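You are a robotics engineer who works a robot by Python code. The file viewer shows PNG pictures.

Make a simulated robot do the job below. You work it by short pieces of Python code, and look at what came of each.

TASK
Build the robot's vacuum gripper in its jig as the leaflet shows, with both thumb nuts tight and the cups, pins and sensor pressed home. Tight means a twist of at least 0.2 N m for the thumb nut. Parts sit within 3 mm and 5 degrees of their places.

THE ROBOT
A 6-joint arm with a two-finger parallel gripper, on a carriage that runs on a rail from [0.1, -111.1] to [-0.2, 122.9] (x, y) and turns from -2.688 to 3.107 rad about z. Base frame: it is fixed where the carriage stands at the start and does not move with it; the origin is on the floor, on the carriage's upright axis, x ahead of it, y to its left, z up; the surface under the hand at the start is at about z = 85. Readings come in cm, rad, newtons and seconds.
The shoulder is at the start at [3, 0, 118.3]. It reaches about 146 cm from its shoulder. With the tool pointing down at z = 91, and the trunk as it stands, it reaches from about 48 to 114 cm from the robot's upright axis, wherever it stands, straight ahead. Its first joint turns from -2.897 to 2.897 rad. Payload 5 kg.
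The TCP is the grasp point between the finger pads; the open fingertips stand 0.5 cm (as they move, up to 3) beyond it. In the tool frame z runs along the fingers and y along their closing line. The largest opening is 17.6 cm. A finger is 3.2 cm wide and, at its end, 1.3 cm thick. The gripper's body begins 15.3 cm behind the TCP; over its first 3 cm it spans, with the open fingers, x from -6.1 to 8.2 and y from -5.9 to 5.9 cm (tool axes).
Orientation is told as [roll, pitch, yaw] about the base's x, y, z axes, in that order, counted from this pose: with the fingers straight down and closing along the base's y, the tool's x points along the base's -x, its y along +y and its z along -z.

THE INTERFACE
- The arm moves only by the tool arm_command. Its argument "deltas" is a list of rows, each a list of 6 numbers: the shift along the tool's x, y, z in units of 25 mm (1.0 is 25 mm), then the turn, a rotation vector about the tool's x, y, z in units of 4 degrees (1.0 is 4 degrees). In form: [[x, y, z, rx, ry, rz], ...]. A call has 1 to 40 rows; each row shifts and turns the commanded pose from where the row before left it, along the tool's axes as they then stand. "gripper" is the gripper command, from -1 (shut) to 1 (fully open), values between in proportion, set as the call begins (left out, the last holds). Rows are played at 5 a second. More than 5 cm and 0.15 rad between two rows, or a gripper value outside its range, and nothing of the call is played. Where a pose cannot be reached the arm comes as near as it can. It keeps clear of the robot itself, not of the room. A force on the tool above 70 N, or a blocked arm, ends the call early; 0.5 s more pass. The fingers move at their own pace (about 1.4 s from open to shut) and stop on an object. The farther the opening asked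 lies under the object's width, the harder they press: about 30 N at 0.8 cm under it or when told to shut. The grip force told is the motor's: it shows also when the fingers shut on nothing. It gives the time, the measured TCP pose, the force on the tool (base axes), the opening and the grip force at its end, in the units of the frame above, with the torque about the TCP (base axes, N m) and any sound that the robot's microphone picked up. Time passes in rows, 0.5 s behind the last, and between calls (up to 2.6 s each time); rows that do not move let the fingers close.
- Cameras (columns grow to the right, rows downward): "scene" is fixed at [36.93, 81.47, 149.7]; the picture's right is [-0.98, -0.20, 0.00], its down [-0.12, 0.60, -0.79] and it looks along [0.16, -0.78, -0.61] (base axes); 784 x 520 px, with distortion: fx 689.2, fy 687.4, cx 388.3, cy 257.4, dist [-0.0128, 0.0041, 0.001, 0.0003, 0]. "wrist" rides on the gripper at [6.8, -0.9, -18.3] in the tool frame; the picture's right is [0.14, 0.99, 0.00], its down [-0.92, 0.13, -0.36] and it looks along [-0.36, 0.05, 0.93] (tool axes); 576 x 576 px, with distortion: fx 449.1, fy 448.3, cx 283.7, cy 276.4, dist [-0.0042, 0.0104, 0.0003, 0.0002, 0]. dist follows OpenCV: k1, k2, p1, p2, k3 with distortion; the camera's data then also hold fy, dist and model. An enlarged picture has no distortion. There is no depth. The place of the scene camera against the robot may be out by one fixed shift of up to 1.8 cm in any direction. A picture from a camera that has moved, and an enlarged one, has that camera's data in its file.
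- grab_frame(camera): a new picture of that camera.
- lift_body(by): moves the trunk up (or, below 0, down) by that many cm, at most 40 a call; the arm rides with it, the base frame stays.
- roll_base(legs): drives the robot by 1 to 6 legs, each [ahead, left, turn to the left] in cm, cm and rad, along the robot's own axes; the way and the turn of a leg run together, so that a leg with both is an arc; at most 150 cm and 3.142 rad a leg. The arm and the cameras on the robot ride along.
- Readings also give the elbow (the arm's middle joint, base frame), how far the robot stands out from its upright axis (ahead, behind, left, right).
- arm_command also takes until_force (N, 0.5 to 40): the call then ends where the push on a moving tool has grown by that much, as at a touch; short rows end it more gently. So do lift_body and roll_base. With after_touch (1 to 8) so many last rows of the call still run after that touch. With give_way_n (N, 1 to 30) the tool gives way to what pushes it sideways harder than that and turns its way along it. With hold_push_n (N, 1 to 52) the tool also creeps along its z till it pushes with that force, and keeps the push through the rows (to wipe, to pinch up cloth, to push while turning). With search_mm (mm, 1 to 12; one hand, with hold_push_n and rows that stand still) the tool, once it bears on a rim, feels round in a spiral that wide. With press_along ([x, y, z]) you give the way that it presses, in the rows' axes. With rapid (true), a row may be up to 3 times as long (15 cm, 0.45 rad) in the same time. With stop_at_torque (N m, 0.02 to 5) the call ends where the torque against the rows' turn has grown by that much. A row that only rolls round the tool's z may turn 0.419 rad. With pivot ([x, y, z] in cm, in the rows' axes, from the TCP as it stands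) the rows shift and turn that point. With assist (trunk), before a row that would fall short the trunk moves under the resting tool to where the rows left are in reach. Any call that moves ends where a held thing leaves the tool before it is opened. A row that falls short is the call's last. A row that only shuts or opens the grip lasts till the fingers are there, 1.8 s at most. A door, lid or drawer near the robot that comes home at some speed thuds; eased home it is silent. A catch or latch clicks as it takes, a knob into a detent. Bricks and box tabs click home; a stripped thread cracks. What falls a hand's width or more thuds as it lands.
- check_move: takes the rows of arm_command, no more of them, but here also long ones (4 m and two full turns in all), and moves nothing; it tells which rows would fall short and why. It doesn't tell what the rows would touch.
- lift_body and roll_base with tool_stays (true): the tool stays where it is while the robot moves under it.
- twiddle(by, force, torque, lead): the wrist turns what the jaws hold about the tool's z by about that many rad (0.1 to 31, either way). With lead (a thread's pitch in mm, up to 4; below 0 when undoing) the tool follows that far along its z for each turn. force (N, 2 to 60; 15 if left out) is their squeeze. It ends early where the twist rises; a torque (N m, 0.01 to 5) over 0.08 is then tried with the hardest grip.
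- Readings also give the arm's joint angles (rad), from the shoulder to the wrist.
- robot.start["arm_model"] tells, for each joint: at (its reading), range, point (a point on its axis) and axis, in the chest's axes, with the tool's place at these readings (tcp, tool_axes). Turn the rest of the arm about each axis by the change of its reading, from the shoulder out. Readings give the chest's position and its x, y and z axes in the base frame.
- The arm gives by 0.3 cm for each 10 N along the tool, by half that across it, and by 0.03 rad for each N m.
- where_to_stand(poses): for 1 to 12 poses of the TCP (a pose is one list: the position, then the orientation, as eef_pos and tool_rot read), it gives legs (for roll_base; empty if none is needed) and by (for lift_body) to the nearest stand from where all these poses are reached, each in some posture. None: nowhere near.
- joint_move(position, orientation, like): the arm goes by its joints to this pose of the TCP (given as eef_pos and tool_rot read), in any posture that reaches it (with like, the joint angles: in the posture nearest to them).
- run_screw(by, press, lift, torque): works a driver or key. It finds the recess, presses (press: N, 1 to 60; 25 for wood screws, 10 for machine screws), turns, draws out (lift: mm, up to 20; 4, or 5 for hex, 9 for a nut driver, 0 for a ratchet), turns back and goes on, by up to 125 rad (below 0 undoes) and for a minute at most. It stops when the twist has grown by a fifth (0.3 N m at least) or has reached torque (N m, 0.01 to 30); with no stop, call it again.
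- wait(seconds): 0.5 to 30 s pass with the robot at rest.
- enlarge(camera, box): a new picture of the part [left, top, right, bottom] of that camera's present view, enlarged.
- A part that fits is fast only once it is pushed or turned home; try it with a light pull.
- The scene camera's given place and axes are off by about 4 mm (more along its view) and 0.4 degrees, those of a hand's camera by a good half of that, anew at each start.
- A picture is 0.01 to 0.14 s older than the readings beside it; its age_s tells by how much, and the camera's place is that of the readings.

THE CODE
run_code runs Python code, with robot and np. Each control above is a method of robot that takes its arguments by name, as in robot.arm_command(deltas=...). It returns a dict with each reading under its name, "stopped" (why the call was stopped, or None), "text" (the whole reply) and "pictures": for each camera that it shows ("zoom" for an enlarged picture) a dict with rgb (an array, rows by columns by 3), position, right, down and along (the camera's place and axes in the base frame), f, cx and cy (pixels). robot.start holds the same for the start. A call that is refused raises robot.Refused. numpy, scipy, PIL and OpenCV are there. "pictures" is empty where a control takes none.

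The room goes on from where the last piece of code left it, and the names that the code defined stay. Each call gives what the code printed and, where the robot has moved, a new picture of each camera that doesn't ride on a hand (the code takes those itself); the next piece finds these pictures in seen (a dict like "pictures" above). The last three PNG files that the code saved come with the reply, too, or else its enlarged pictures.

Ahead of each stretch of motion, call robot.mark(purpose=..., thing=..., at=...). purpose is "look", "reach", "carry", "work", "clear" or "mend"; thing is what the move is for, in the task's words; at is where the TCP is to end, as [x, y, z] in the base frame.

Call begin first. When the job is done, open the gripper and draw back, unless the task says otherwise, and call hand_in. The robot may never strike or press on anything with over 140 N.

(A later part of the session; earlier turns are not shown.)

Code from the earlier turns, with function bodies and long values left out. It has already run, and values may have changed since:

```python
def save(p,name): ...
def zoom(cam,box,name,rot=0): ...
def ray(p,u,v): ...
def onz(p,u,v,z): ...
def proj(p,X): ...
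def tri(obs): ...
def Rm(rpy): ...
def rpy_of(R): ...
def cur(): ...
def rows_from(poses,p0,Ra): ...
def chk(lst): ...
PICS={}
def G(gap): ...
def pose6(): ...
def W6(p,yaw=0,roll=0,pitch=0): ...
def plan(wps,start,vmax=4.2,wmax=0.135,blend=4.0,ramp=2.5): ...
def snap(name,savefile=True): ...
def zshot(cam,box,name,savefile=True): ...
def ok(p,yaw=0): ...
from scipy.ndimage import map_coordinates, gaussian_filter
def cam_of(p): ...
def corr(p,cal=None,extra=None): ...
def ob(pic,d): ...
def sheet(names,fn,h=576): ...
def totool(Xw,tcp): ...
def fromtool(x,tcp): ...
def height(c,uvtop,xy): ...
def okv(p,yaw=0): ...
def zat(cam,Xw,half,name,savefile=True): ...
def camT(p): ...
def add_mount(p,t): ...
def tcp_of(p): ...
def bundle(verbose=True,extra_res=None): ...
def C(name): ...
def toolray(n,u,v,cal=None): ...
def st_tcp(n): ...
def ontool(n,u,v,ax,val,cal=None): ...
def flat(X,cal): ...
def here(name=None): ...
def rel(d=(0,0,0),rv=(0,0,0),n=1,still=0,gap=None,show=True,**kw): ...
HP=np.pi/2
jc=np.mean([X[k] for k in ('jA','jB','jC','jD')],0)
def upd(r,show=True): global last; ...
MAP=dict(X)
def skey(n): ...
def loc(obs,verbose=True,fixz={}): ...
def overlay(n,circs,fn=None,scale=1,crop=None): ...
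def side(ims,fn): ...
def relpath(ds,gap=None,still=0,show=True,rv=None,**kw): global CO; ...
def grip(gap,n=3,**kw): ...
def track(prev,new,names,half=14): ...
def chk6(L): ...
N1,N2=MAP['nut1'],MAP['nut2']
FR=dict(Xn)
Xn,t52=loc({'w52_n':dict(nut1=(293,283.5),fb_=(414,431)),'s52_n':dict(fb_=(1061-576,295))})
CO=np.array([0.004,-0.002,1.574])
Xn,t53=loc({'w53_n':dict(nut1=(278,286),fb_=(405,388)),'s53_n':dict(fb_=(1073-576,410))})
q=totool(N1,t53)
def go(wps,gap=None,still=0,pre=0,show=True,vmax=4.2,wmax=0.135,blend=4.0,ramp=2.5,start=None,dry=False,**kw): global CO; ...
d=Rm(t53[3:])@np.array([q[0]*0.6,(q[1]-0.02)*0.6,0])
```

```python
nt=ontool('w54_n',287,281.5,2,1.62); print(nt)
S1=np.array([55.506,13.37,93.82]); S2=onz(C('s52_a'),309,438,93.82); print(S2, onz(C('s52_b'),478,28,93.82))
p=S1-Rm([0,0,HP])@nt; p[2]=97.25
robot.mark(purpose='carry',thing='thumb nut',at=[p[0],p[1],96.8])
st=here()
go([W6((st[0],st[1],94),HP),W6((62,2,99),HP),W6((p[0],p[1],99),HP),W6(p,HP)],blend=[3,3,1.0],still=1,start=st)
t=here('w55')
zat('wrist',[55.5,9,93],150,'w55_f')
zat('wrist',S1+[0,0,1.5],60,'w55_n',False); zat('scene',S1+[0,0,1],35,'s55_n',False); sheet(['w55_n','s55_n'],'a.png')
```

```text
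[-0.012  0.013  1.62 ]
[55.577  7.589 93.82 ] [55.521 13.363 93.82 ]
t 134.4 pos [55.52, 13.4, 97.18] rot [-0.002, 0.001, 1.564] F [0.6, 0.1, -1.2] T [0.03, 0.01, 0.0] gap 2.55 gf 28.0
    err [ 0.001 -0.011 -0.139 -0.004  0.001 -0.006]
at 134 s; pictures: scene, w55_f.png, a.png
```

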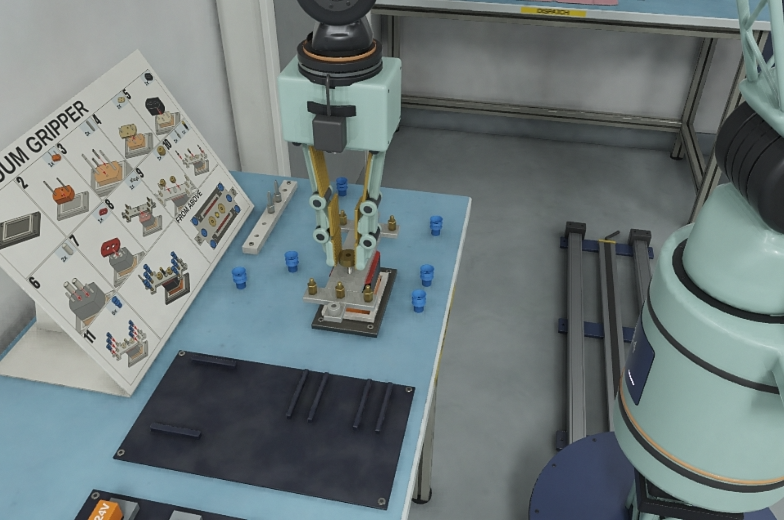

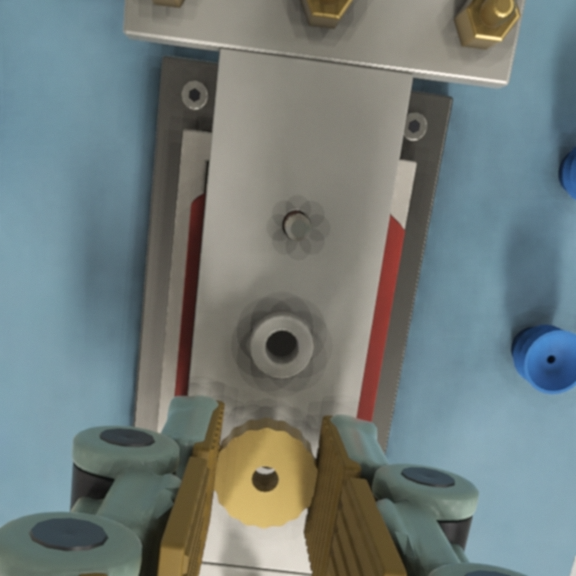

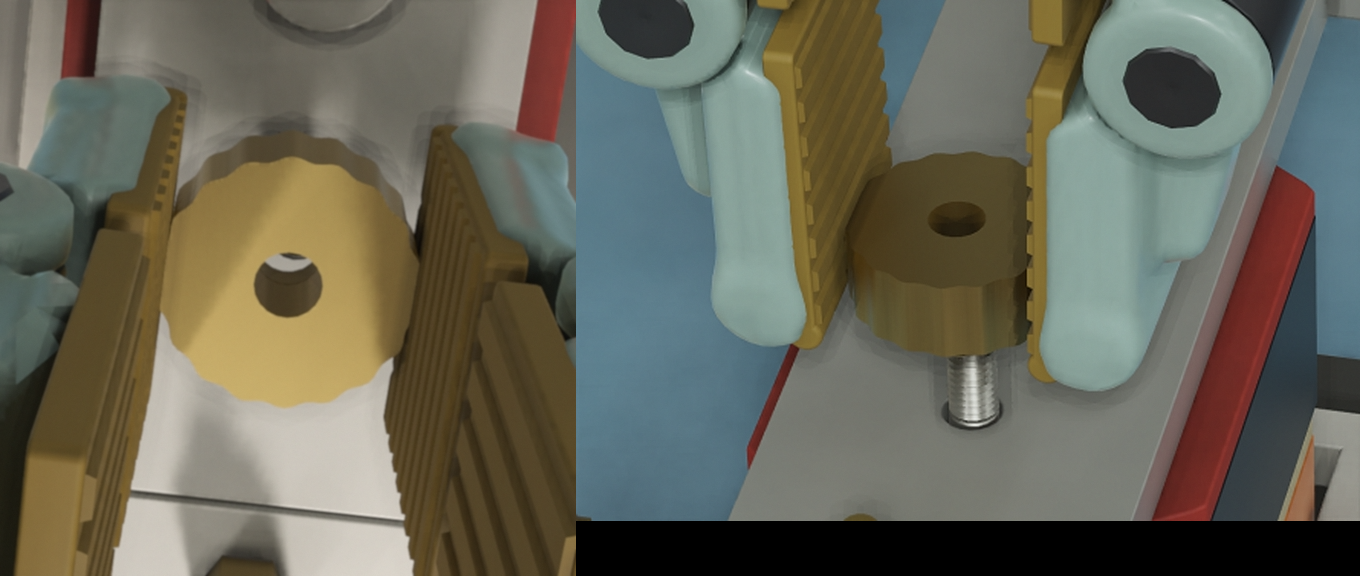

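```python
MAP['Bc']=FR['Bc']; MAP['S2']=S2; MAP['S1']=S1
Xn,t55=loc({'w55_f':dict(jC=(194.5,95),jA=(414,126.5),Bc=(282,345.5),S2=(295.5,224),oc=(183,129),oa=(417,162)),'w55_n':dict(Nt=(288.5,285.5)),'s55_n':dict(Nt=(957-576,218.5))})
print(S1-Xn['Nt'], onz(C('s55_n'),974-576,411,92.56))
```

```text
stn [ 0.075  0.087  0.006 -0.77  -0.421 -1.432] tcp [55.613 13.367 97.042 -0.005  0.001  1.563] {'w55_f': 4.1, 'w55_n': 0.4, 's55_n': 0.5}
   Nt [55.606 13.38  95.422] tool [-0.016  0.014  1.62 ]
[-0.1   -0.01  -1.602] [55.521 13.344 92.56 ]
at 134 s; pictures: none, as the robot has not moved
```

```python
relpath([(-0.07,-0.01,0),(0,0,-0.05)]+[(0,0,-0.12)]*8,until_force=5)
t=here('w56'); print(t,t[2]-t55[2])
zat('wrist',[55.5,9,93],150,'w56_f',False)
zat('wrist',S1+[0,0,1.5],60,'w56_n',False); zat('scene',S1+[0,0,1],35,'s56_n',False); sheet(['w56_n','s56_n'],'a.png')
```

```text
t 136.9 pos [55.23, 13.54, 96.23] rot [-0.004, 0.003, 1.564] F [0.6, -0.7, -4.1] T [0.04, -0.07, 0.02] gap 2.55 gf 27.5
[55.351 13.476 96.224 -0.006  0.003  1.564] -0.8184380003887242
at 137 s; pictures: scene, a.png
```

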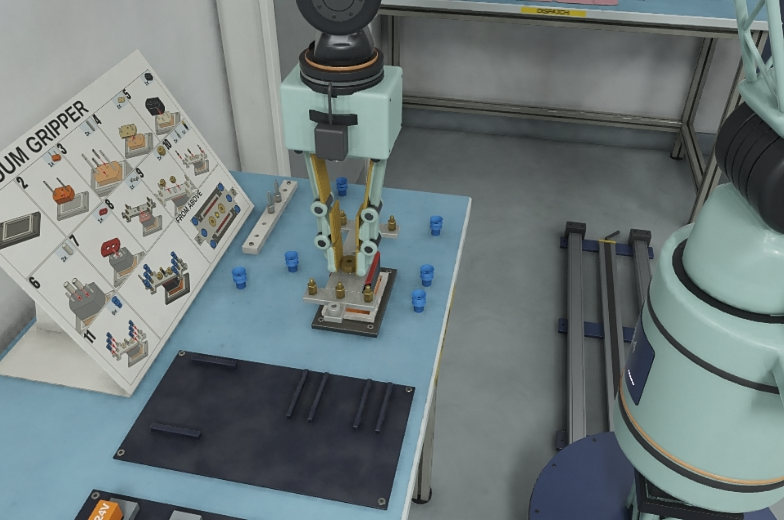

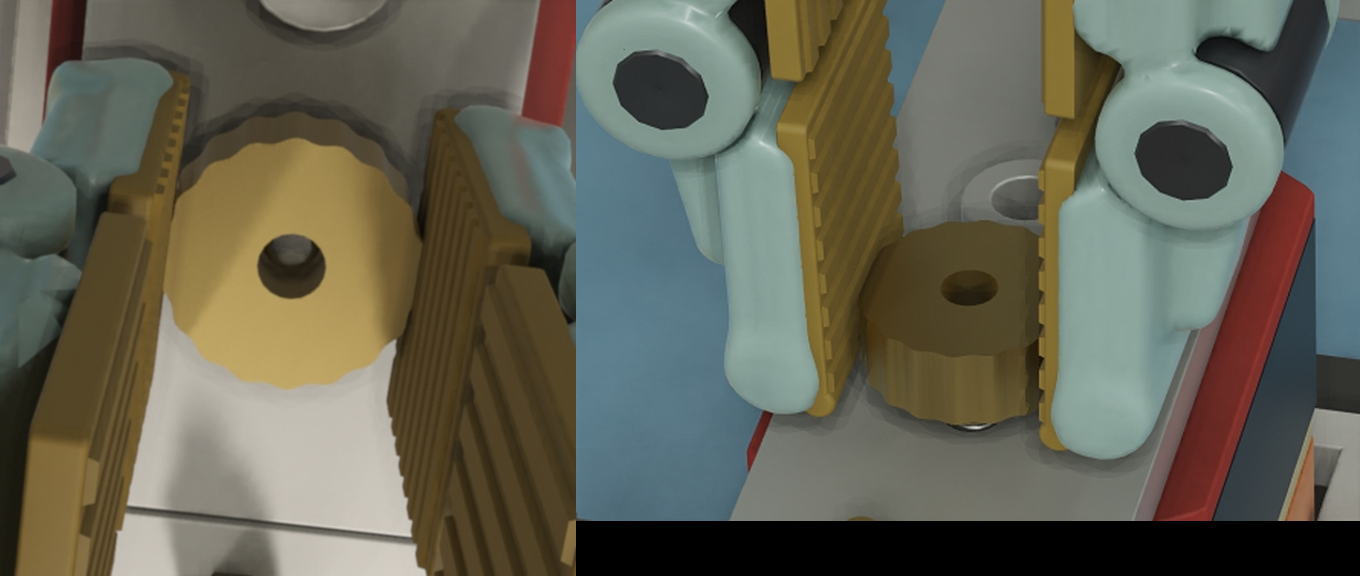

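```python
FREF=('w55_f',dict(jC=(194.5,95),jA=(414,126.5),Bc=(282,345.5),oc=(183,129)))
o=track(FREF[0],'w56_f',FREF[1]); print(o.keys())
Xn,t56=loc({'w56_f':o,'w56_n':dict(Nt=(292,266),fb_=(386,400)),'s56_n':dict(Nt=(969.5-576,287.5),fb_=(1040-576,437))})
print(S1-Xn['Nt'])
zat('scene',S1+[0,-1,0],22,'s56_m')
```

```text
dict_keys(['jC', 'jA', 'Bc', 'oc'])
stn [ 0.046 -0.025 -0.128  1.27   1.152 -0.099] tcp [55.498 13.411 96.099 -0.006  0.001  1.564] {'w56_f': 1.7, 'w56_n': 0.3, 's56_n': 0.3}
   Nt [55.49  13.402 94.45 ] tool [0.007 0.018 1.648]
   fb_ [54.288 14.983 93.679] tool [-1.567  1.235  2.41 ]
[ 0.016 -0.032 -0.63 ]
at 137 s; pictures: s56_m.png
```

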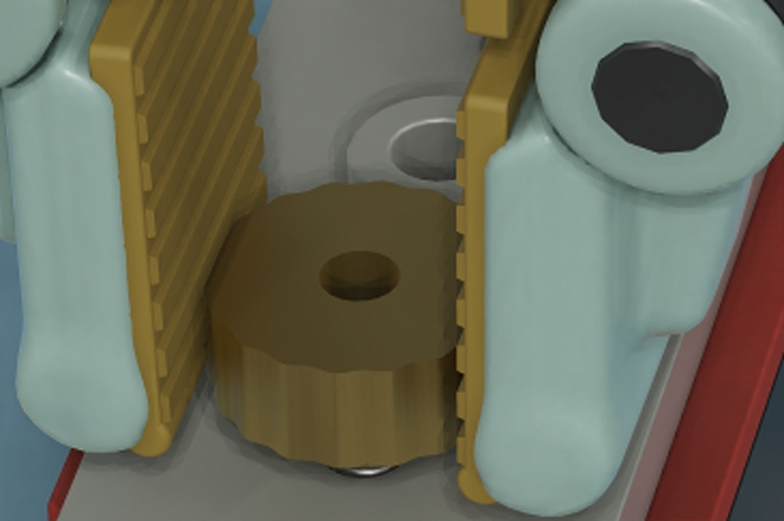

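```python
robot.mark(purpose='work',thing='thumb nut',at=[55.51,13.37,96.22])
upd(robot.arm_command(deltas=[[0.]*6,[0.]*6,[0,0,-0.03/2.5,0,0,0],[0.]*6],gripper=G(3.35)))
t=here('w57')
zat('wrist',[55.5,9,93],150,'w57_f',False)
zat('wrist',S1+[0,0,1.5],60,'w57_n',False); zat('scene',S1+[0,0,1],35,'s57_n',False); sheet(['w57_n','s57_n'],'a.png')
o=track(FREF[0],'w57_f',FREF[1]); print(o.keys()); _,t57=loc({'w57_f':o})
```

```text
t 138.2 pos [55.44, 13.49, 96.25] rot [-0.004, 0.003, 1.564] F [-0.2, -0.7, -0.7] T [-0.04, -0.01, 0.01] gap 3.34 gf 0.0
dict_keys(['jC', 'jA', 'Bc', 'oc'])
stn [ 0.042 -0.012 -0.085  1.311  0.501 -0.006] tcp [55.487 13.495 96.204 -0.005  0.001  1.564] {'w57_f': 1.3}
at 138 s; pictures: scene, a.png
```

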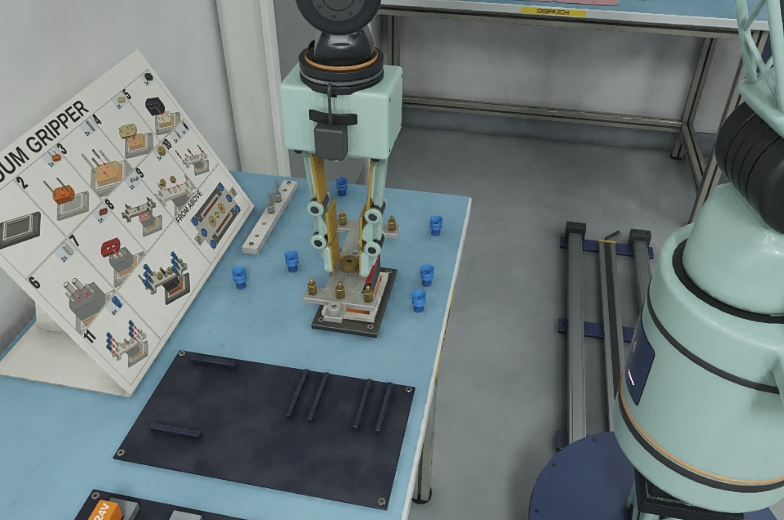

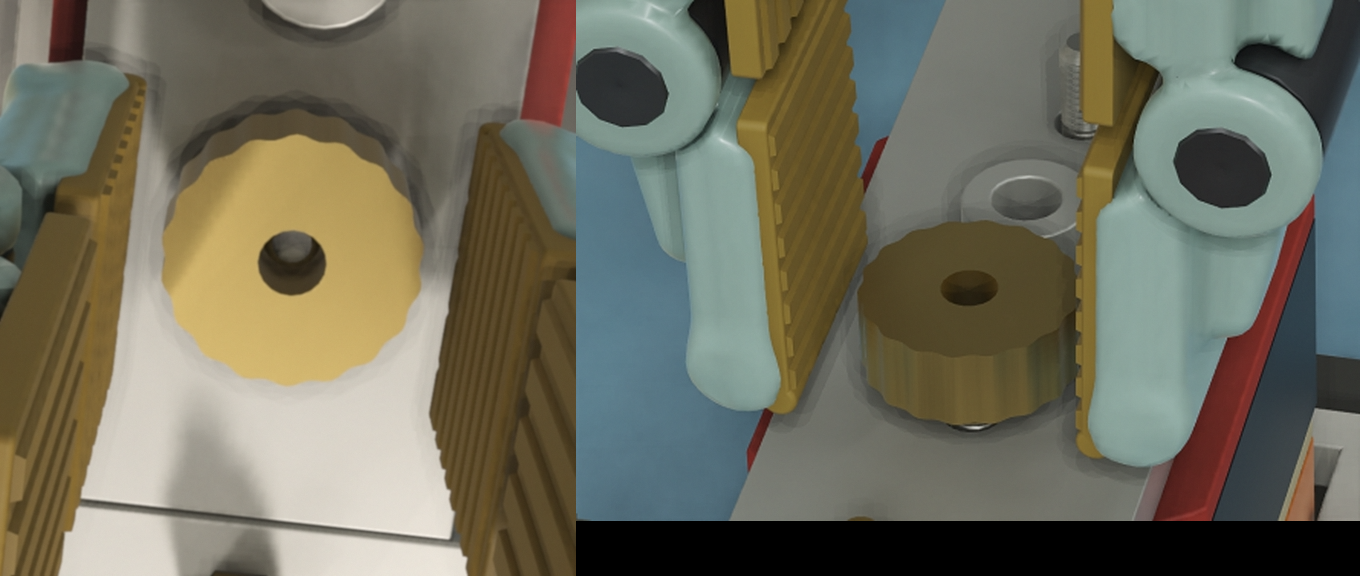

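```python
relpath([(0.015,-0.07,0.04)])
r=upd(robot.twiddle(by=12.5,force=15,torque=0.3,lead=0.05)); print(r['text'])
t=here('w58'); print(t)
zat('scene',S1+[0,0,1],35,'s58_n')
save(PICS['w58'],'w58.png')
```

```text
t 138.7 pos [55.4, 13.45, 96.2] rot [-0.004, 0.003, 1.564] F [0.2, 0.0, -0.1] T [0.01, -0.02, 0.02] gap 3.34 gf 0.0
t 177.3 pos [55.47, 13.36, 96.25] rot [0.005, 0.001, -1.504] F [-0.4, 0.2, 0.2] T [0.0, -0.02, 0.04] gap 3.85 gf 0.0
    ['mean force: [0.15, -0.08, 0.06]', 'fingers rolled: 12.497', 'strokes: 5']
time: 177.3
eef_pos: [55.47, 13.36, 96.25]
tool_rot: [0.005, 0.001, -1.504]
wrist_force: [-0.4, 0.2, 0.2]
mean force: [0.15, -0.08, 0.06]
ft_torque: [0.0, -0.02, 0.04]
finger_gap: 3.85
gripper_force: 0.0
joint angles: [-0.25, 0.34, 0.0, 2.26, 0.0, 0.538, 1.754]
elbow: [28.03, 6.45, 167.7]
trunk travel left (down, up): [-4.5, 30.5]
robot x, y, heading: [0.06, 0.04, -0.003]
stands out: [62.0, 24.7, 145.9, 134.1]
chest position: [0.01, 0.05, 107.93]
chest axes: [[1.0, 0.0, 0.0], [0.0, 1.0, 0.0], [0.0, 0.0, 1.0]]
fingers rolled: 12.497
strokes: 5
[55.479 13.277 96.299  0.006  0.001 -1.506]
at 177 s; pictures: scene, s58_n.png, w58.png
```

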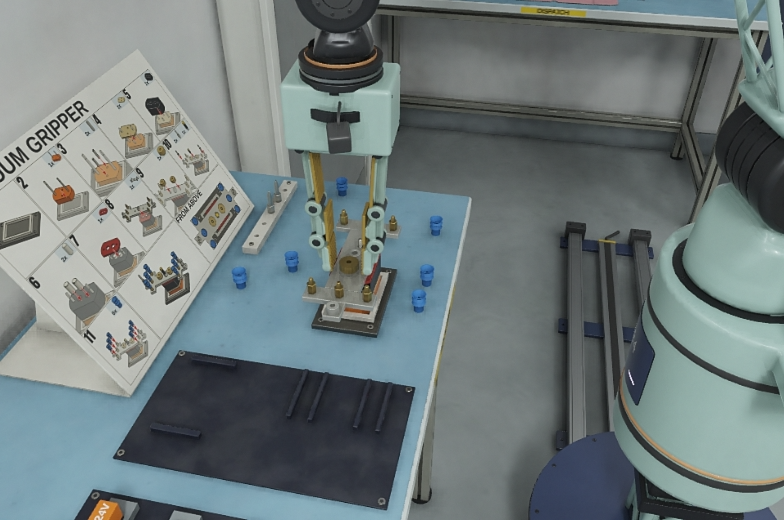

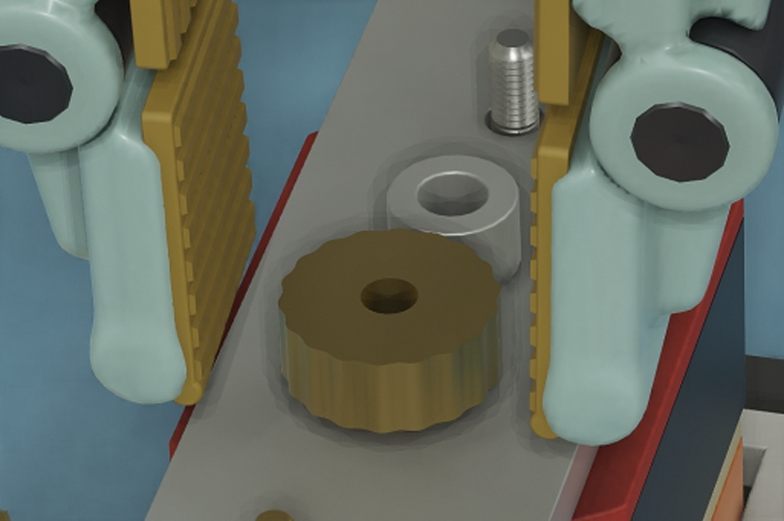

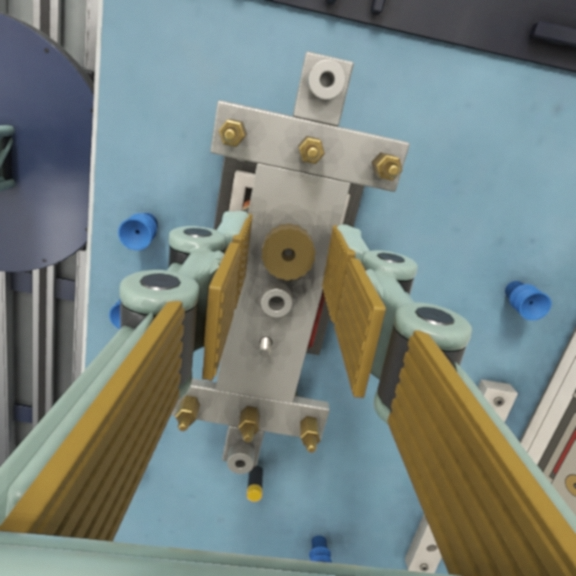

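```python
CO=np.array([0.003,0.001,-1.505])
print(height(C('s58_n'),(389,296),[55.51,13.38]),height(C('s57_n'),(969.5-576,287.5),[55.51,13.38]))
zat('wrist',[55.5,12,93.5],90,'w58_n')
```

```text
[55.554 13.393 94.307] [55.5   13.377 94.429]
at 177 s; pictures: w58_n.png
```

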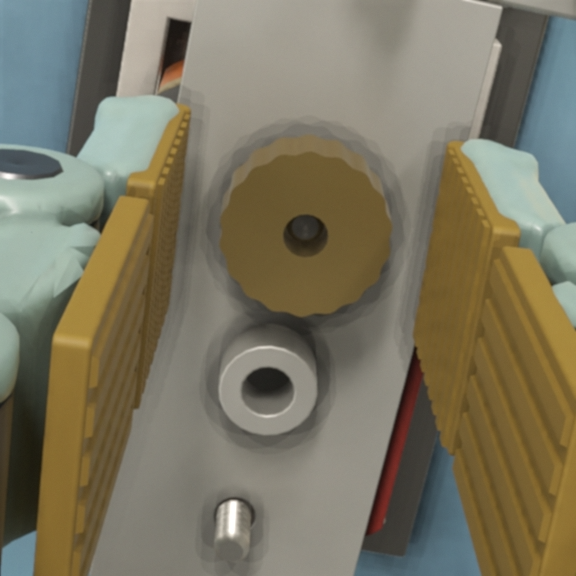

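```python
Xn,t58=loc({'w58_n':dict(Nt=(306,236),Bc_=(267.5,391),S2_=(232,549)),'s58_n':dict(Nt=(389,296),Bc_=(452.5,192.5),S2_=(511.5,37))})
```

```text
stn [ 0.061  0.023 -0.012  0.399 -0.791  0.61 ] tcp [55.568 13.225 96.334  0.007  0.002 -1.506] {'w58_n': 0.2, 's58_n': 0.1}
   Bc_ [55.618 10.194 93.417] tool [-3.032 -0.166  2.911]
   Nt [55.632 13.124 94.088] tool [-0.109  0.043  2.246]
   S2_ [55.572  7.358 93.699] tool [-5.86  -0.393  2.623]
at 177 s; pictures: none, as the robot has not moved
```

```python
zat('scene',[55.5,1.5,93.5],50,'s58_a');zat('scene',[55.5,19,93.5],50,'s58_b')
print(PICS['s58_a']['cx'],PICS['s52_a']['cx'],PICS['s58_b']['cx'],PICS['s52_b']['cx'])
```

```text
535.5 535.5 783.1 783.1
at 177 s; pictures: s58_a.png, s58_b.png
```

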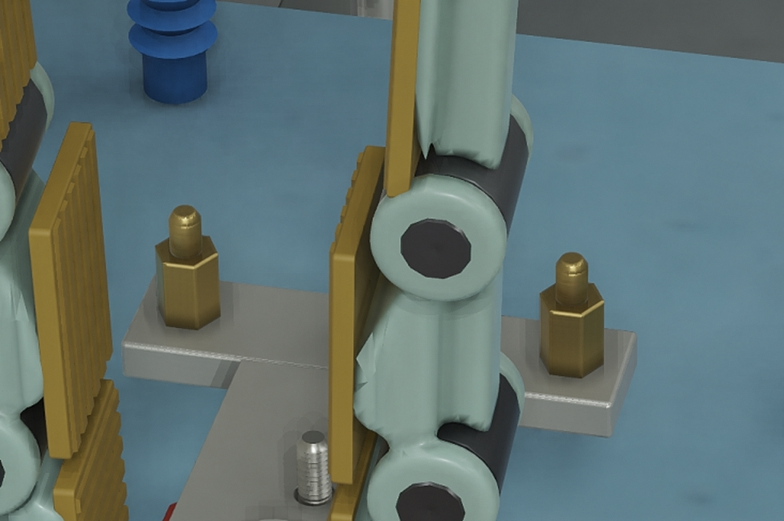

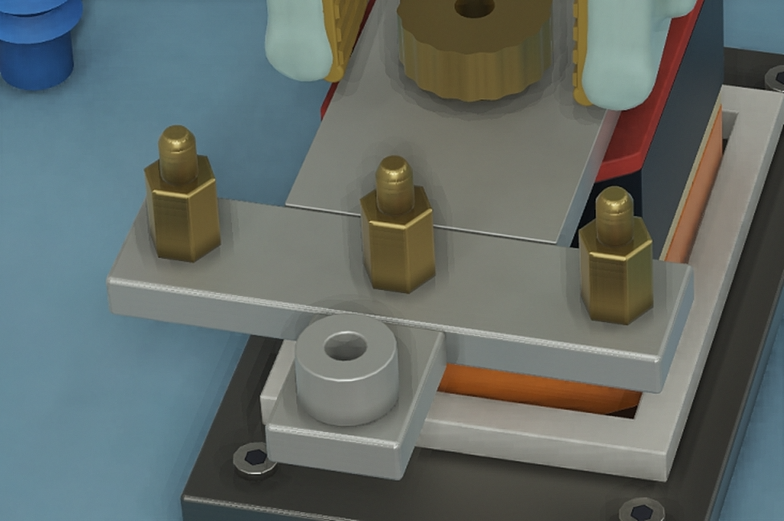

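```python
def frame_from(pa,pb,A,B):
    pts=[onz(C(pa),*uv,94.79) for uv in A]+[onz(C(pb),*uv,94.79) for uv in B]
    return np.array(pts)
P0=frame_from('s52_a','s52_b',[(175,213),(563.5,256)],[(182,136),(622.5,192)])
P1=frame_from('s58_a','s58_b',[(183.5,210),(572,257.5)],[(176,131),(613.5,192)])
for P in (P0,P1):
    d=(P[2]+P[3]-P[0]-P[1]); print(P.mean(0),np.arctan2(d[1],d[0])-HP)
print(jc, onz(C('s58_a'),313.5,437,93.82))
```

```text
[55.592 10.384 94.79 ] 0.00895524211367893
[55.588 10.338 94.79 ] -0.008832178391733114
[55.507 10.466 86.303] [55.507  7.544 93.82 ]
at 177 s; pictures: none, as the robot has not moved
```

```python
r=upd(robot.twiddle(by=22,force=15,torque=0.35,lead=0.25)); print(r['text'])
t=here('w59'); print(t)
zat('scene',S1+[0,0,1],35,'s59_n')
zat('wrist',[55.5,13,93.5],90,'w59_n')
```

```text
t 231.2 pos [55.53, 13.53, 96.22] rot [0.0, -0.009, -2.099] F [0.0, -0.6, -0.6] T [0.0, 0.04, 0.0] gap 3.85 gf 0.0
    ['mean force: [0.4, -0.07, -0.15]', 'fingers rolled: 12.741', 'strokes: 6', 'stopped: it turns too hard, or the strokes slip, at about 0.31 N m']
time: 231.2
eef_pos: [55.53, 13.53, 96.22]
tool_rot: [0.0, -0.009, -2.099]
wrist_force: [0.0, -0.6, -0.6]
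mean force: [0.4, -0.07, -0.15]
ft_torque: [0.0, 0.04, 0.0]
finger_gap: 3.85
gripper_force: 0.0
joint angles: [-0.255, 0.346, 0.0, 2.251, -0.014, 0.553, 2.367]
elbow: [28.26, 6.58, 167.43]
trunk travel left (down, up): [-4.5, 30.5]
robot x, y, heading: [0.06, 0.04, -0.003]
stands out: [62.8, 24.7, 145.9, 134.1]
chest position: [0.01, 0.05, 107.93]
chest axes: [[1.0, 0.0, 0.0], [0.0, 1.0, 0.0], [0.0, 0.0, 1.0]]
fingers rolled: 12.741
strokes: 6
stopped: it turns too hard, or the strokes slip, at about 0.31 N m
[55.508 13.423 96.2   -0.    -0.011 -2.101]
at 231 s; pictures: scene, s59_n.png, w59_n.png
```

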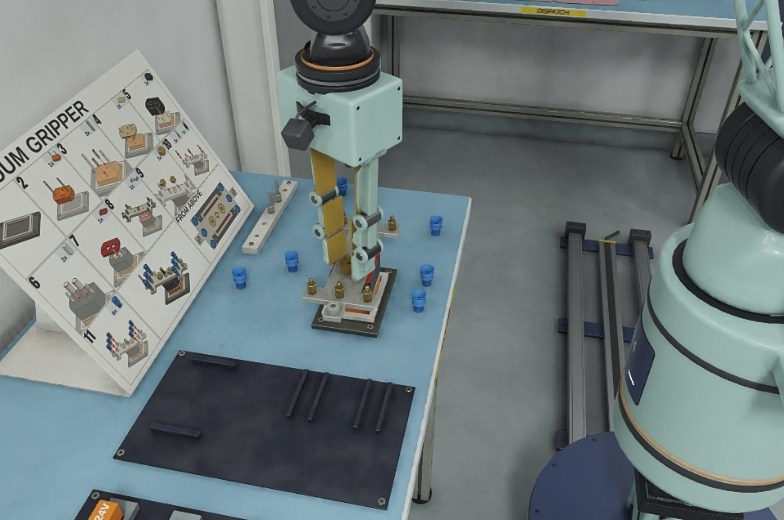

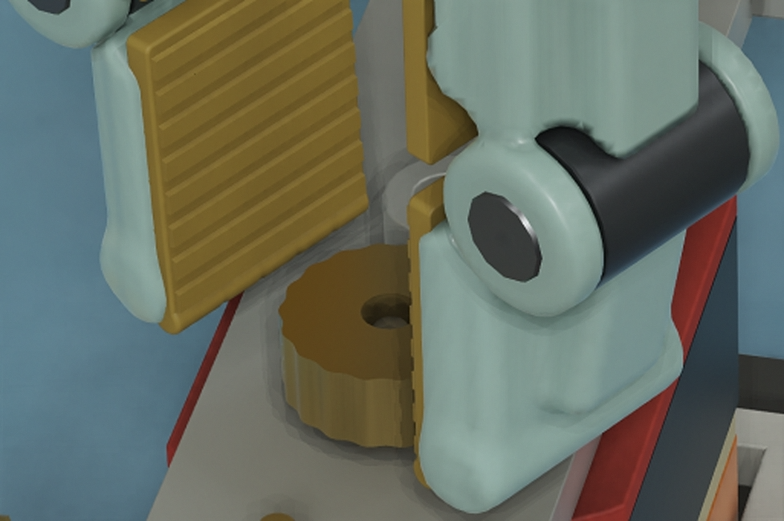

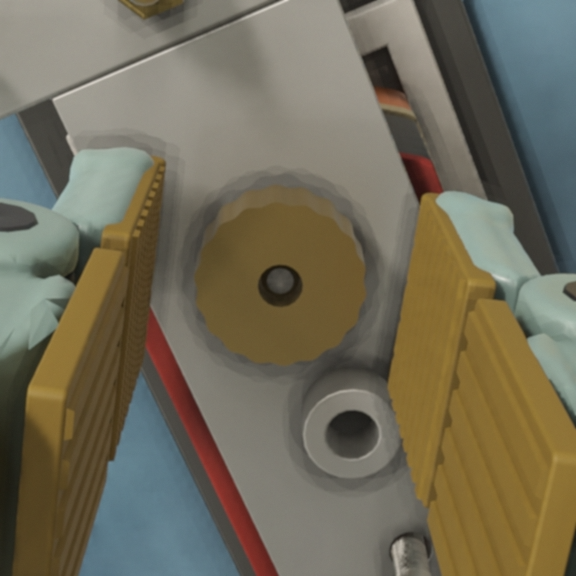

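```python
CO=np.array([0.0,-0.006,-2.1])
Xn,t59=loc({'w59_n':dict(Nt=(281,285.5),Bc_=(351.5,433.5)),'s59_n':dict(Nt=(391,311))},fixz={'Nt':94.03,'Bc_':93.54})
NA=Xn['Nt']
st=t59
go([W6((NA[0],NA[1],st[2]),-1.35),W6((NA[0],NA[1],95.8),-1.35)],start=st,gap=3.2,blend=0.05)
grip(0,n=2)
t=here('w60'); zat('scene',S1+[0,0,1],35,'s60_n',False); zat('wrist',[55.5,13,93.5],90,'w60_n',False)
r=upd(robot.arm_command(deltas=[[0,0,0,0,0,0.025/np.radians(4)]]*12,stop_at_torque=0.3))
t=here('w61'); zat('scene',S1+[0,0,1],35,'s61_n',False); zat('wrist',[55.5,13,93.5],90,'w61_n',False)
sheet(['w60_n','w61_n'],'a.png'); sheet(['s60_n','s61_n'],'b.png')
```

```text
stn [ 0.055  0.049 -0.022  0.686 -0.704  0.138] tcp [55.555 13.376 96.152 -0.    -0.011 -2.102] {'w59_n': 0.1, 's59_n': 0.1}
   Bc_ [55.584 10.421 93.54 ] tool [-2.505  1.52   2.639]
   Nt [55.559 13.317 94.028] tool [-0.026  0.033  2.124]
t 233.3 pos [55.48, 13.35, 95.92] rot [-0.001, -0.004, -1.347] F [-1.0, -0.5, 0.7] T [-0.03, -0.01, -0.01] gap 3.21 gf 0.0
    err [-0.04  -0.096  0.141 -0.001 -0.005  0.001]
t 234.3 pos [55.5, 13.35, 95.9] rot [-0.001, -0.004, -1.347] F [1.0, -0.4, -0.2] T [-0.01, 0.02, 0.05] gap 2.54 gf 29.7
    ['mean force: [0.07, 0.18, 0.06]']
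t 239.3 pos [55.5, 13.37, 95.89] rot [0.0, -0.006, -1.639] F [-0.4, 0.9, 0.2] T [-0.03, -0.02, 0.28] gap 2.54 gf 29.8
at 239 s; pictures: scene, a.png, b.png
```

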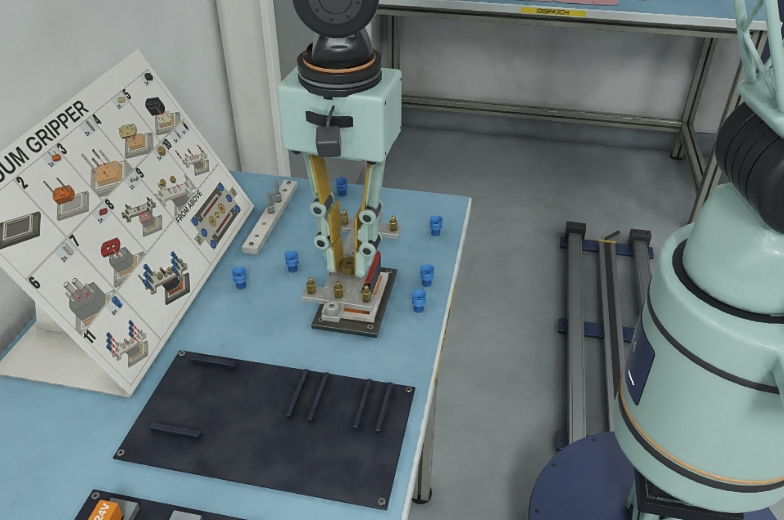

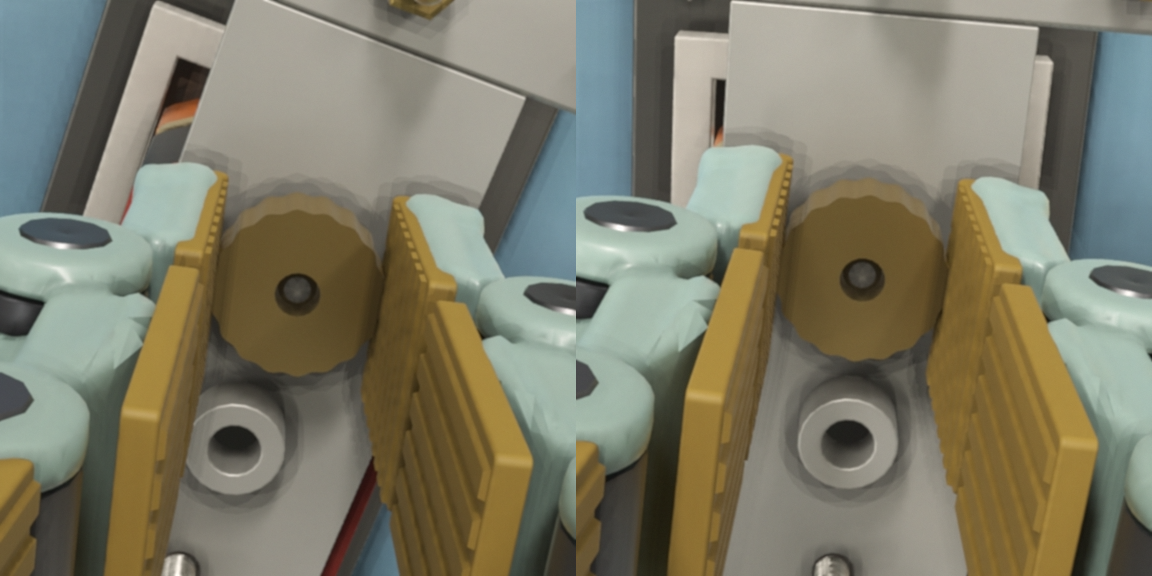

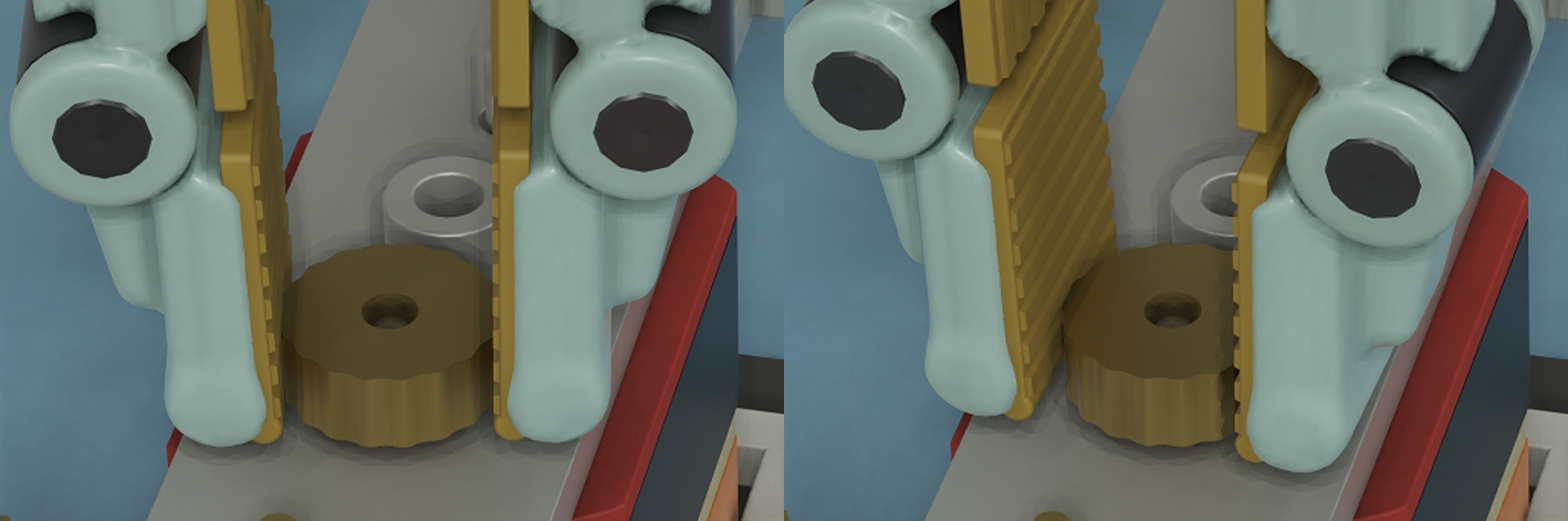

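```python
def knurl(n,Xc,a0,a1):
    c=C(n); g=gaussian_filter(PICS[n]['rgb'].astype(float),(0.7,0.7,0)); A=np.linspace(a0,a1,240); rr_=np.linspace(1.12,1.42,61); out=[]
    for a in A:
        P=np.array(Xc)+np.outer(rr_,[np.cos(a),np.sin(a),0]); uv=proj(c,P)
        v=np.stack([map_coordinates(g[...,k],[uv[:,1],uv[:,0]],order=1) for k in range(3)],1)
        out.append(rr_[1:][np.linalg.norm(np.diff(v,axis=0),axis=1).argmax()])
    out=np.array(out); out-=np.polyval(np.polyfit(A,out,3),A)
    best=max(range(12,26),key=lambda m:abs((out*np.exp(-1j*m*A)).sum()))
    return best,{m:round(float(-np.angle((out*np.exp(-1j*m*A)).sum())/m),3) for m in (best,)}
for n in ('s60_n','s61_n'): print(n,knurl(n,[55.555,13.33,94.03],1.2,2.6),knurl(n,[55.555,13.33,94.03],-1.6,-0.4))
for n in ('w59_n','w60_n','w61_n'):
    print(n,knurl(n,onz(C(n),*{'w59_n':(281,285.5),'w60_n':(297.5,295),'w61_n':(286,279)}[n],94.03),-2.4,-0.7))
```

```text
s60_n (18, {18: 0.17}) (19, {19: 0.137})
s61_n (16, {16: -0.075}) (18, {18: 0.164})
w59_n (18, {18: -0.173})
w60_n (17, {17: -0.076})
w61_n (18, {18: 0.149})
at 239 s; pictures: none, as the robot has not moved
```

```python
c=C('w51_n'); obst=[onz(c,*uv,92.56) for uv in [(829-576,178),(921-576,188),(667-576,276)]]; print(obst)
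wv=np.array([1,-1,0])/np.sqrt(2); uv_=np.array([1,1,0])/np.sqrt(2)
print([(round((p-N2)@uv_,2),round((p-N2)@wv,2)) for p in obst])
th=np.radians(28); up=wv*np.sin(th)+np.array([0,0,np.cos(th)])
for s in (1,-1):
    R=Rm([0,s*th,-np.pi/4]); print(s,R[:,2],-up)
T=np.array([N2[0],N2[1],85.33+0.1+1.6*np.sin(th)])-0.1*wv
PN=T+2.55*up; print(T,PN)
for p in obst:
    P=np.array([(p-N2)@wv,91.76]); print('clear',(P-[(T-N2)@wv,T[2]])@[-np.cos(th),np.sin(th)]-2.0)
```

```text
[array([56.852, -1.253, 92.56 ]), array([54.686, -1.326, 92.56 ]), array([60.247,  1.503, 92.56 ])]
[(np.float64(-1.26), np.float64(-0.34)), (np.float64(-2.84), np.float64(-1.82)), (np.float64(3.09), np.float64(0.12))]
1 [-0.332  0.332 -0.883] [-0.332  0.332 -0.883]
-1 [ 0.332 -0.332 -0.883] [-0.332  0.332 -0.883]
[57.909 -0.53  86.181] [58.755 -1.376 88.433]
clear 0.827847646533661
clear 2.1337797598429997
clear 0.4283602163750704
at 239 s; pictures: none, as the robot has not moved
```

```python
CO=np.array([0.0,-0.004,-1.645])
YT=-np.pi/4
robot.mark(purpose='reach',thing='second thumb nut',at=[float(x) for x in PN])
st=here()
wp=[W6((st[0],st[1],99),-1.6),W6((61,1,99.3),-0.95,pitch=th*0.7),W6(PN+9.5*up+0.5*wv,YT,pitch=th),W6(PN+2.2*up+0.1*wv,YT,pitch=th)]
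go(wp,start=st,blend=[1.2,3,1.5],dry=True)
go(wp,gap=3.8,pre=2,blend=[1.2,3,1.5],still=1,start=st)
t=here('w62')
zat('wrist',N2+[0.5,0,0],130,'w62_n')
zat('scene',N2+[1,0,3],60,'s62_n')
save(PICS['w62'],'w62.png')
```

```text
12 every row is in reach
t 242.9 pos [59.63, -2.14, 90.34] rot [-0.003, 0.489, -0.797] F [0.9, 0.0, -0.5] T [-0.04, -0.03, 0.01] gap 3.83 gf 0.1
    err [-0.    -0.012 -0.034 -0.003  0.002 -0.013]
at 243 s; pictures: scene, w62_n.png, s62_n.png, w62.png
```

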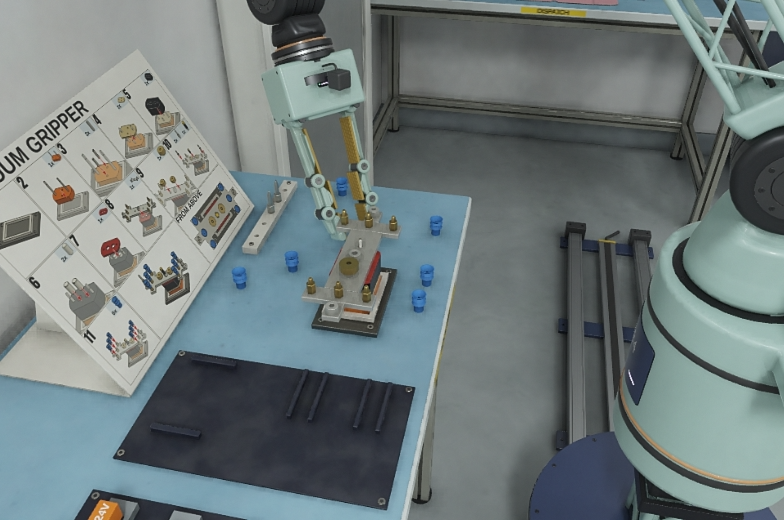

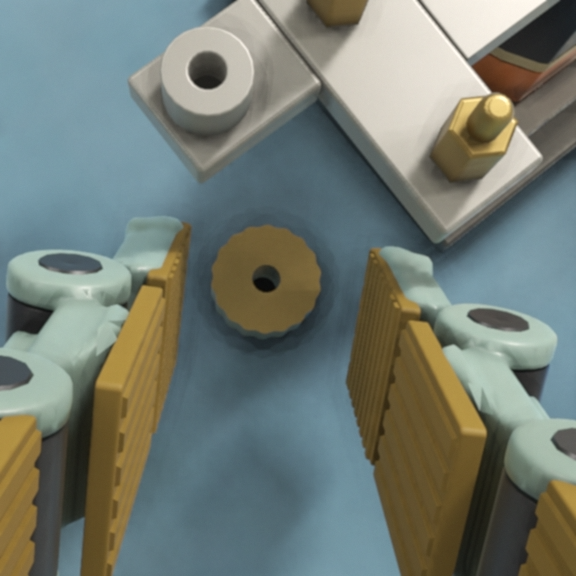

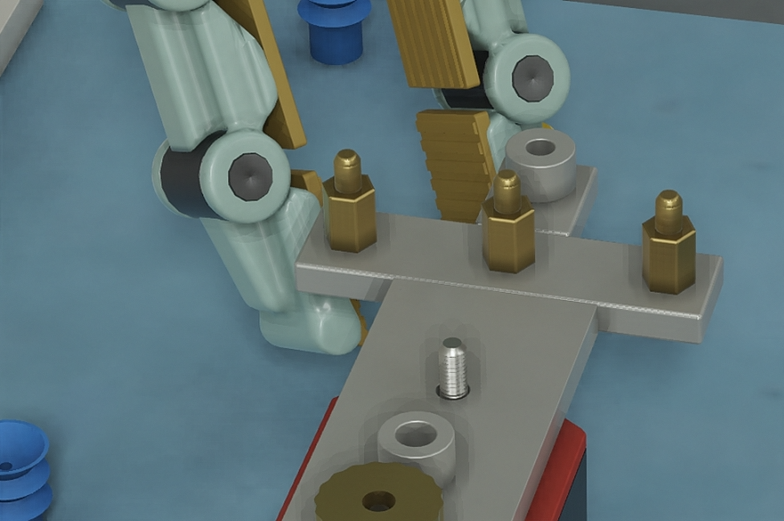

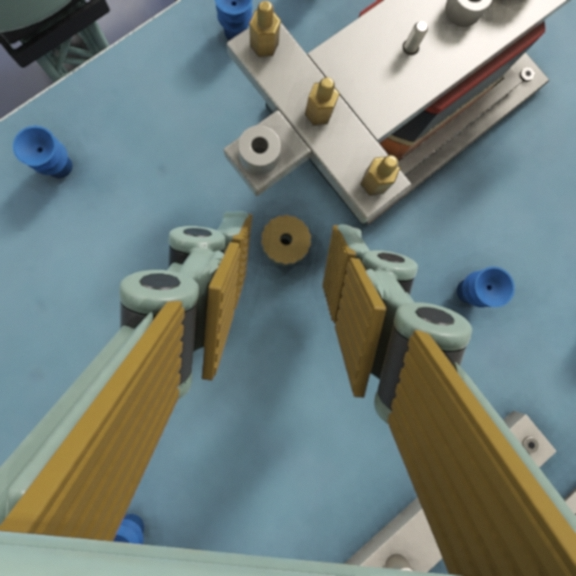

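```python
Xn,t62=loc({'w62_n':dict(nut2=(266,278),Bm=(207,69.5),B1=(498,104),Cn=(436,237)),'w62':dict(jD=(527,73.5)),'s62_n':dict(Bm=(540.5,147),B1=(347,154))},fixz={'Cn':92.56})
print('corner in tool',totool(Xn['Cn']-[0,0,0.8],t62),'nut',totool(N2,t62))
d=PN-t62[:3]; print(d)
lat=d-up*(d@up); al=-(d@up); print(lat,al)
CO=np.array([-0.002,0.489,-0.794])
relpath([lat*0.8-up*0.5,-up*0.5,-up*0.5,-up*(al-1.7)]+[-up*0.12]*5,until_force=4)
t=here('w63'); print(t,t[:3]-PN)
zat('wrist',N2+[0.5,0,0],130,'w63_n')
zat('scene',N2+[1,0,3],60,'s63_n')
```

```text
stn [ 0.017  0.191  0.045  2.392  0.165 -0.054] tcp [59.496 -2.001 90.395 -0.002  0.493 -0.798] {'w62_n': 0.2, 'w62': 0.3, 's62_n': 0.1}
   B1 [59.013  2.585 94.822] tool [ 5.284  2.853 -2.192]
   Bm [55.381 -0.367 93.569] tool [ 5.064 -1.806 -0.88 ]
   Cn [59.95   1.212 92.56 ] tool [ 2.772  2.568 -0.974]
corner in tool [ 2.393  2.569 -0.269] nut [ 0.118 -0.1    4.137]
[-0.741  0.625 -1.962]
[-0.015 -0.101 -0.032] 2.1856647732568697
t 245.2 pos [58.67, -1.49, 88.37] rot [-0.001, 0.491, -0.796] F [-0.9, -0.8, 0.4] T [0.01, -0.04, 0.0] gap 3.83 gf 0.0
    ["stopped in row 9: the force on the tool changed by as much as was asked; the commanded pose now lies on the row's line, as far along as the tool got"]
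[58.625 -1.543 88.355 -0.003  0.49  -0.797] [-0.13  -0.166 -0.077]
at 245 s; pictures: scene, w63_n.png, s63_n.png
```

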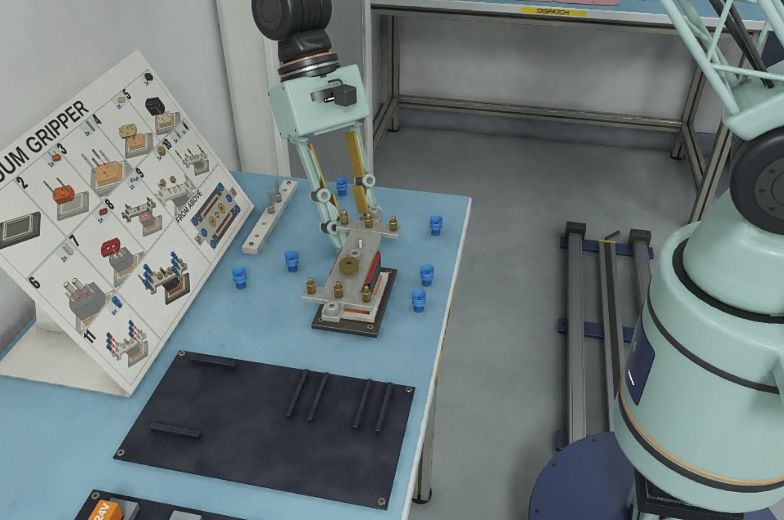

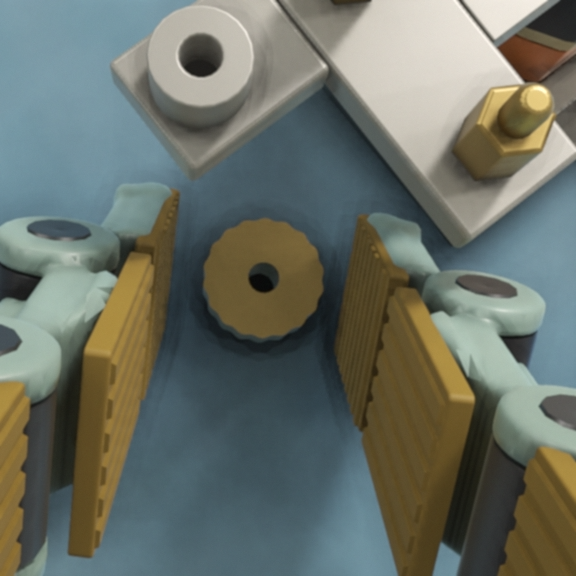

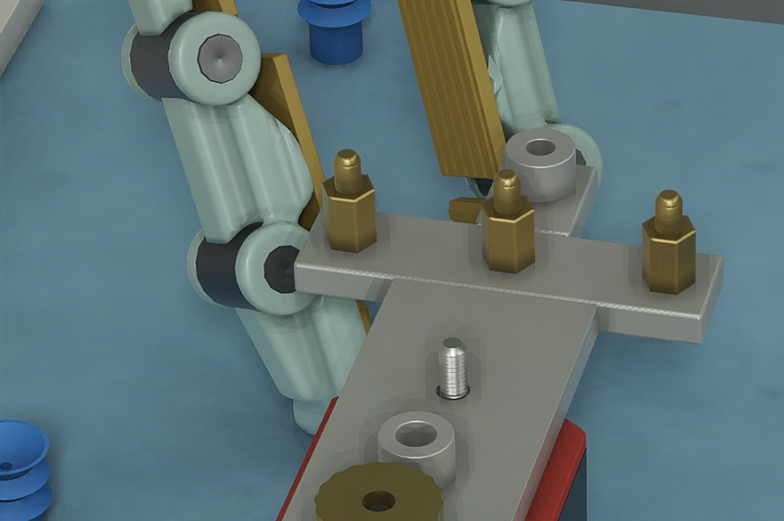

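```python
Xn,t63=loc({'w63_n':dict(nut2=(263.5,277),Bm_=(201,55),B1_=(534,100)),'s63_n':dict(Bm_=(540.5,147),B1_=(347,154))})
print(totool(N2,t63))
relpath([uv_*0.06+[0,0,0.02]],still=3,gap=1.5)
t=here('w64')
zat('wrist',N2+[0.5,0,0],130,'w64_n')
```

```text
stn [ 0.     0.196  0.059  2.15  -0.286 -0.111] tcp [58.587 -1.358 88.405 -0.002  0.491 -0.796] {'w63_n': 0.4, 's63_n': 0.4}
   B1_ [59.03   2.528 94.782] tool [ 5.185  3.027 -4.463]
   Bm_ [55.393 -0.376 93.559] tool [ 5.02  -1.602 -3.157]
[0.097 0.098 1.865]
t 246.6 pos [58.86, -1.51, 88.47] rot [0.0, 0.487, -0.794] F [-0.1, 0.0, 0.1] T [0.0, 0.01, -0.02] gap 2.59 gf 27.0
    ['mean force: [0.26, -0.17, 0.25]']
at 247 s; pictures: scene, w64_n.png
```

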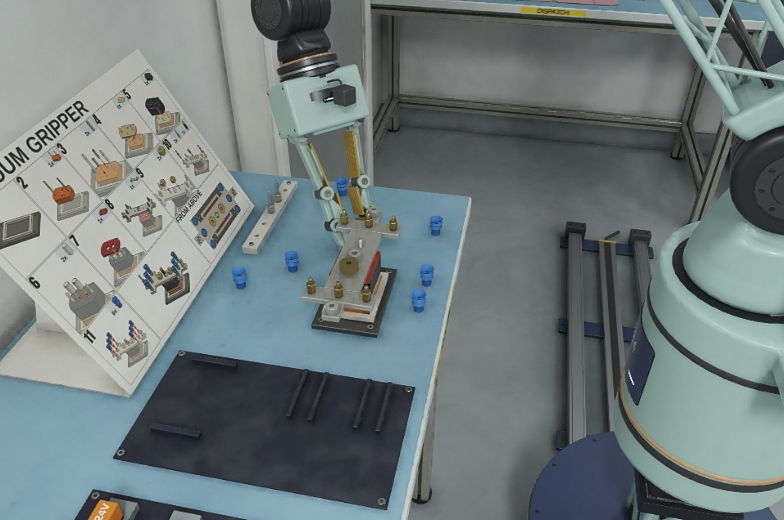

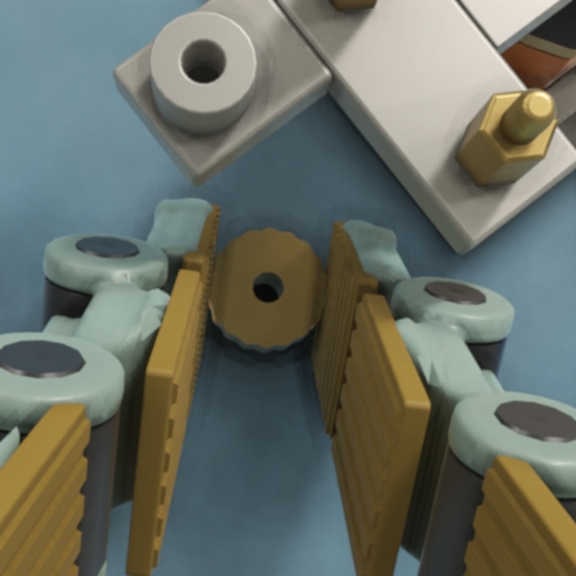

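```python
nt2=ontool('w64_n',268,287,2,1.88); print(nt2)
S2=onz(C('s63_n'),453,342.5,93.82); print(S2); MAP['S2']=S2
ori=[0,0.489,-HP]
p=np.array([S2[0],S2[1],95.7])-Rm(ori)@nt2; print(p)
robot.mark(purpose='carry',thing='second thumb nut',at=[p[0],p[1],p[2]-1.2])
st=here()
wp=[W6(st[:3]+10.5*up+0.6*wv,YT,pitch=0.489),W6((61,-1,99.6),-1.05,pitch=0.489),W6((p[0],p[1],99.3),-HP,pitch=0.489),W6(p,-HP,pitch=0.489)]
go(wp,blend=[2,2,1.0],still=1,start=st,vmax=3.5)
t=here('w65')
zat('wrist',[55.5,9,94.5],130,'w65_f')
zat('wrist',S2+[0,0,1.8],50,'w65_n',False); zat('scene',S2+[0,0,1],35,'s65_n',False); sheet(['w65_n','s65_n'],'a.png')
```

```text
[0.092 0.021 1.88 ]
[55.47   7.543 93.82 ]
[55.449  6.579 97.316]
t 249.4 pos [55.39, 6.68, 97.24] rot [0.002, 0.492, -1.567] F [-0.7, -0.8, -0.2] T [0.0, -0.05, -0.03] gap 2.59 gf 26.9
    err [-0.103  0.032 -0.077  0.     0.003  0.002]
at 249 s; pictures: scene, w65_f.png, a.png
```

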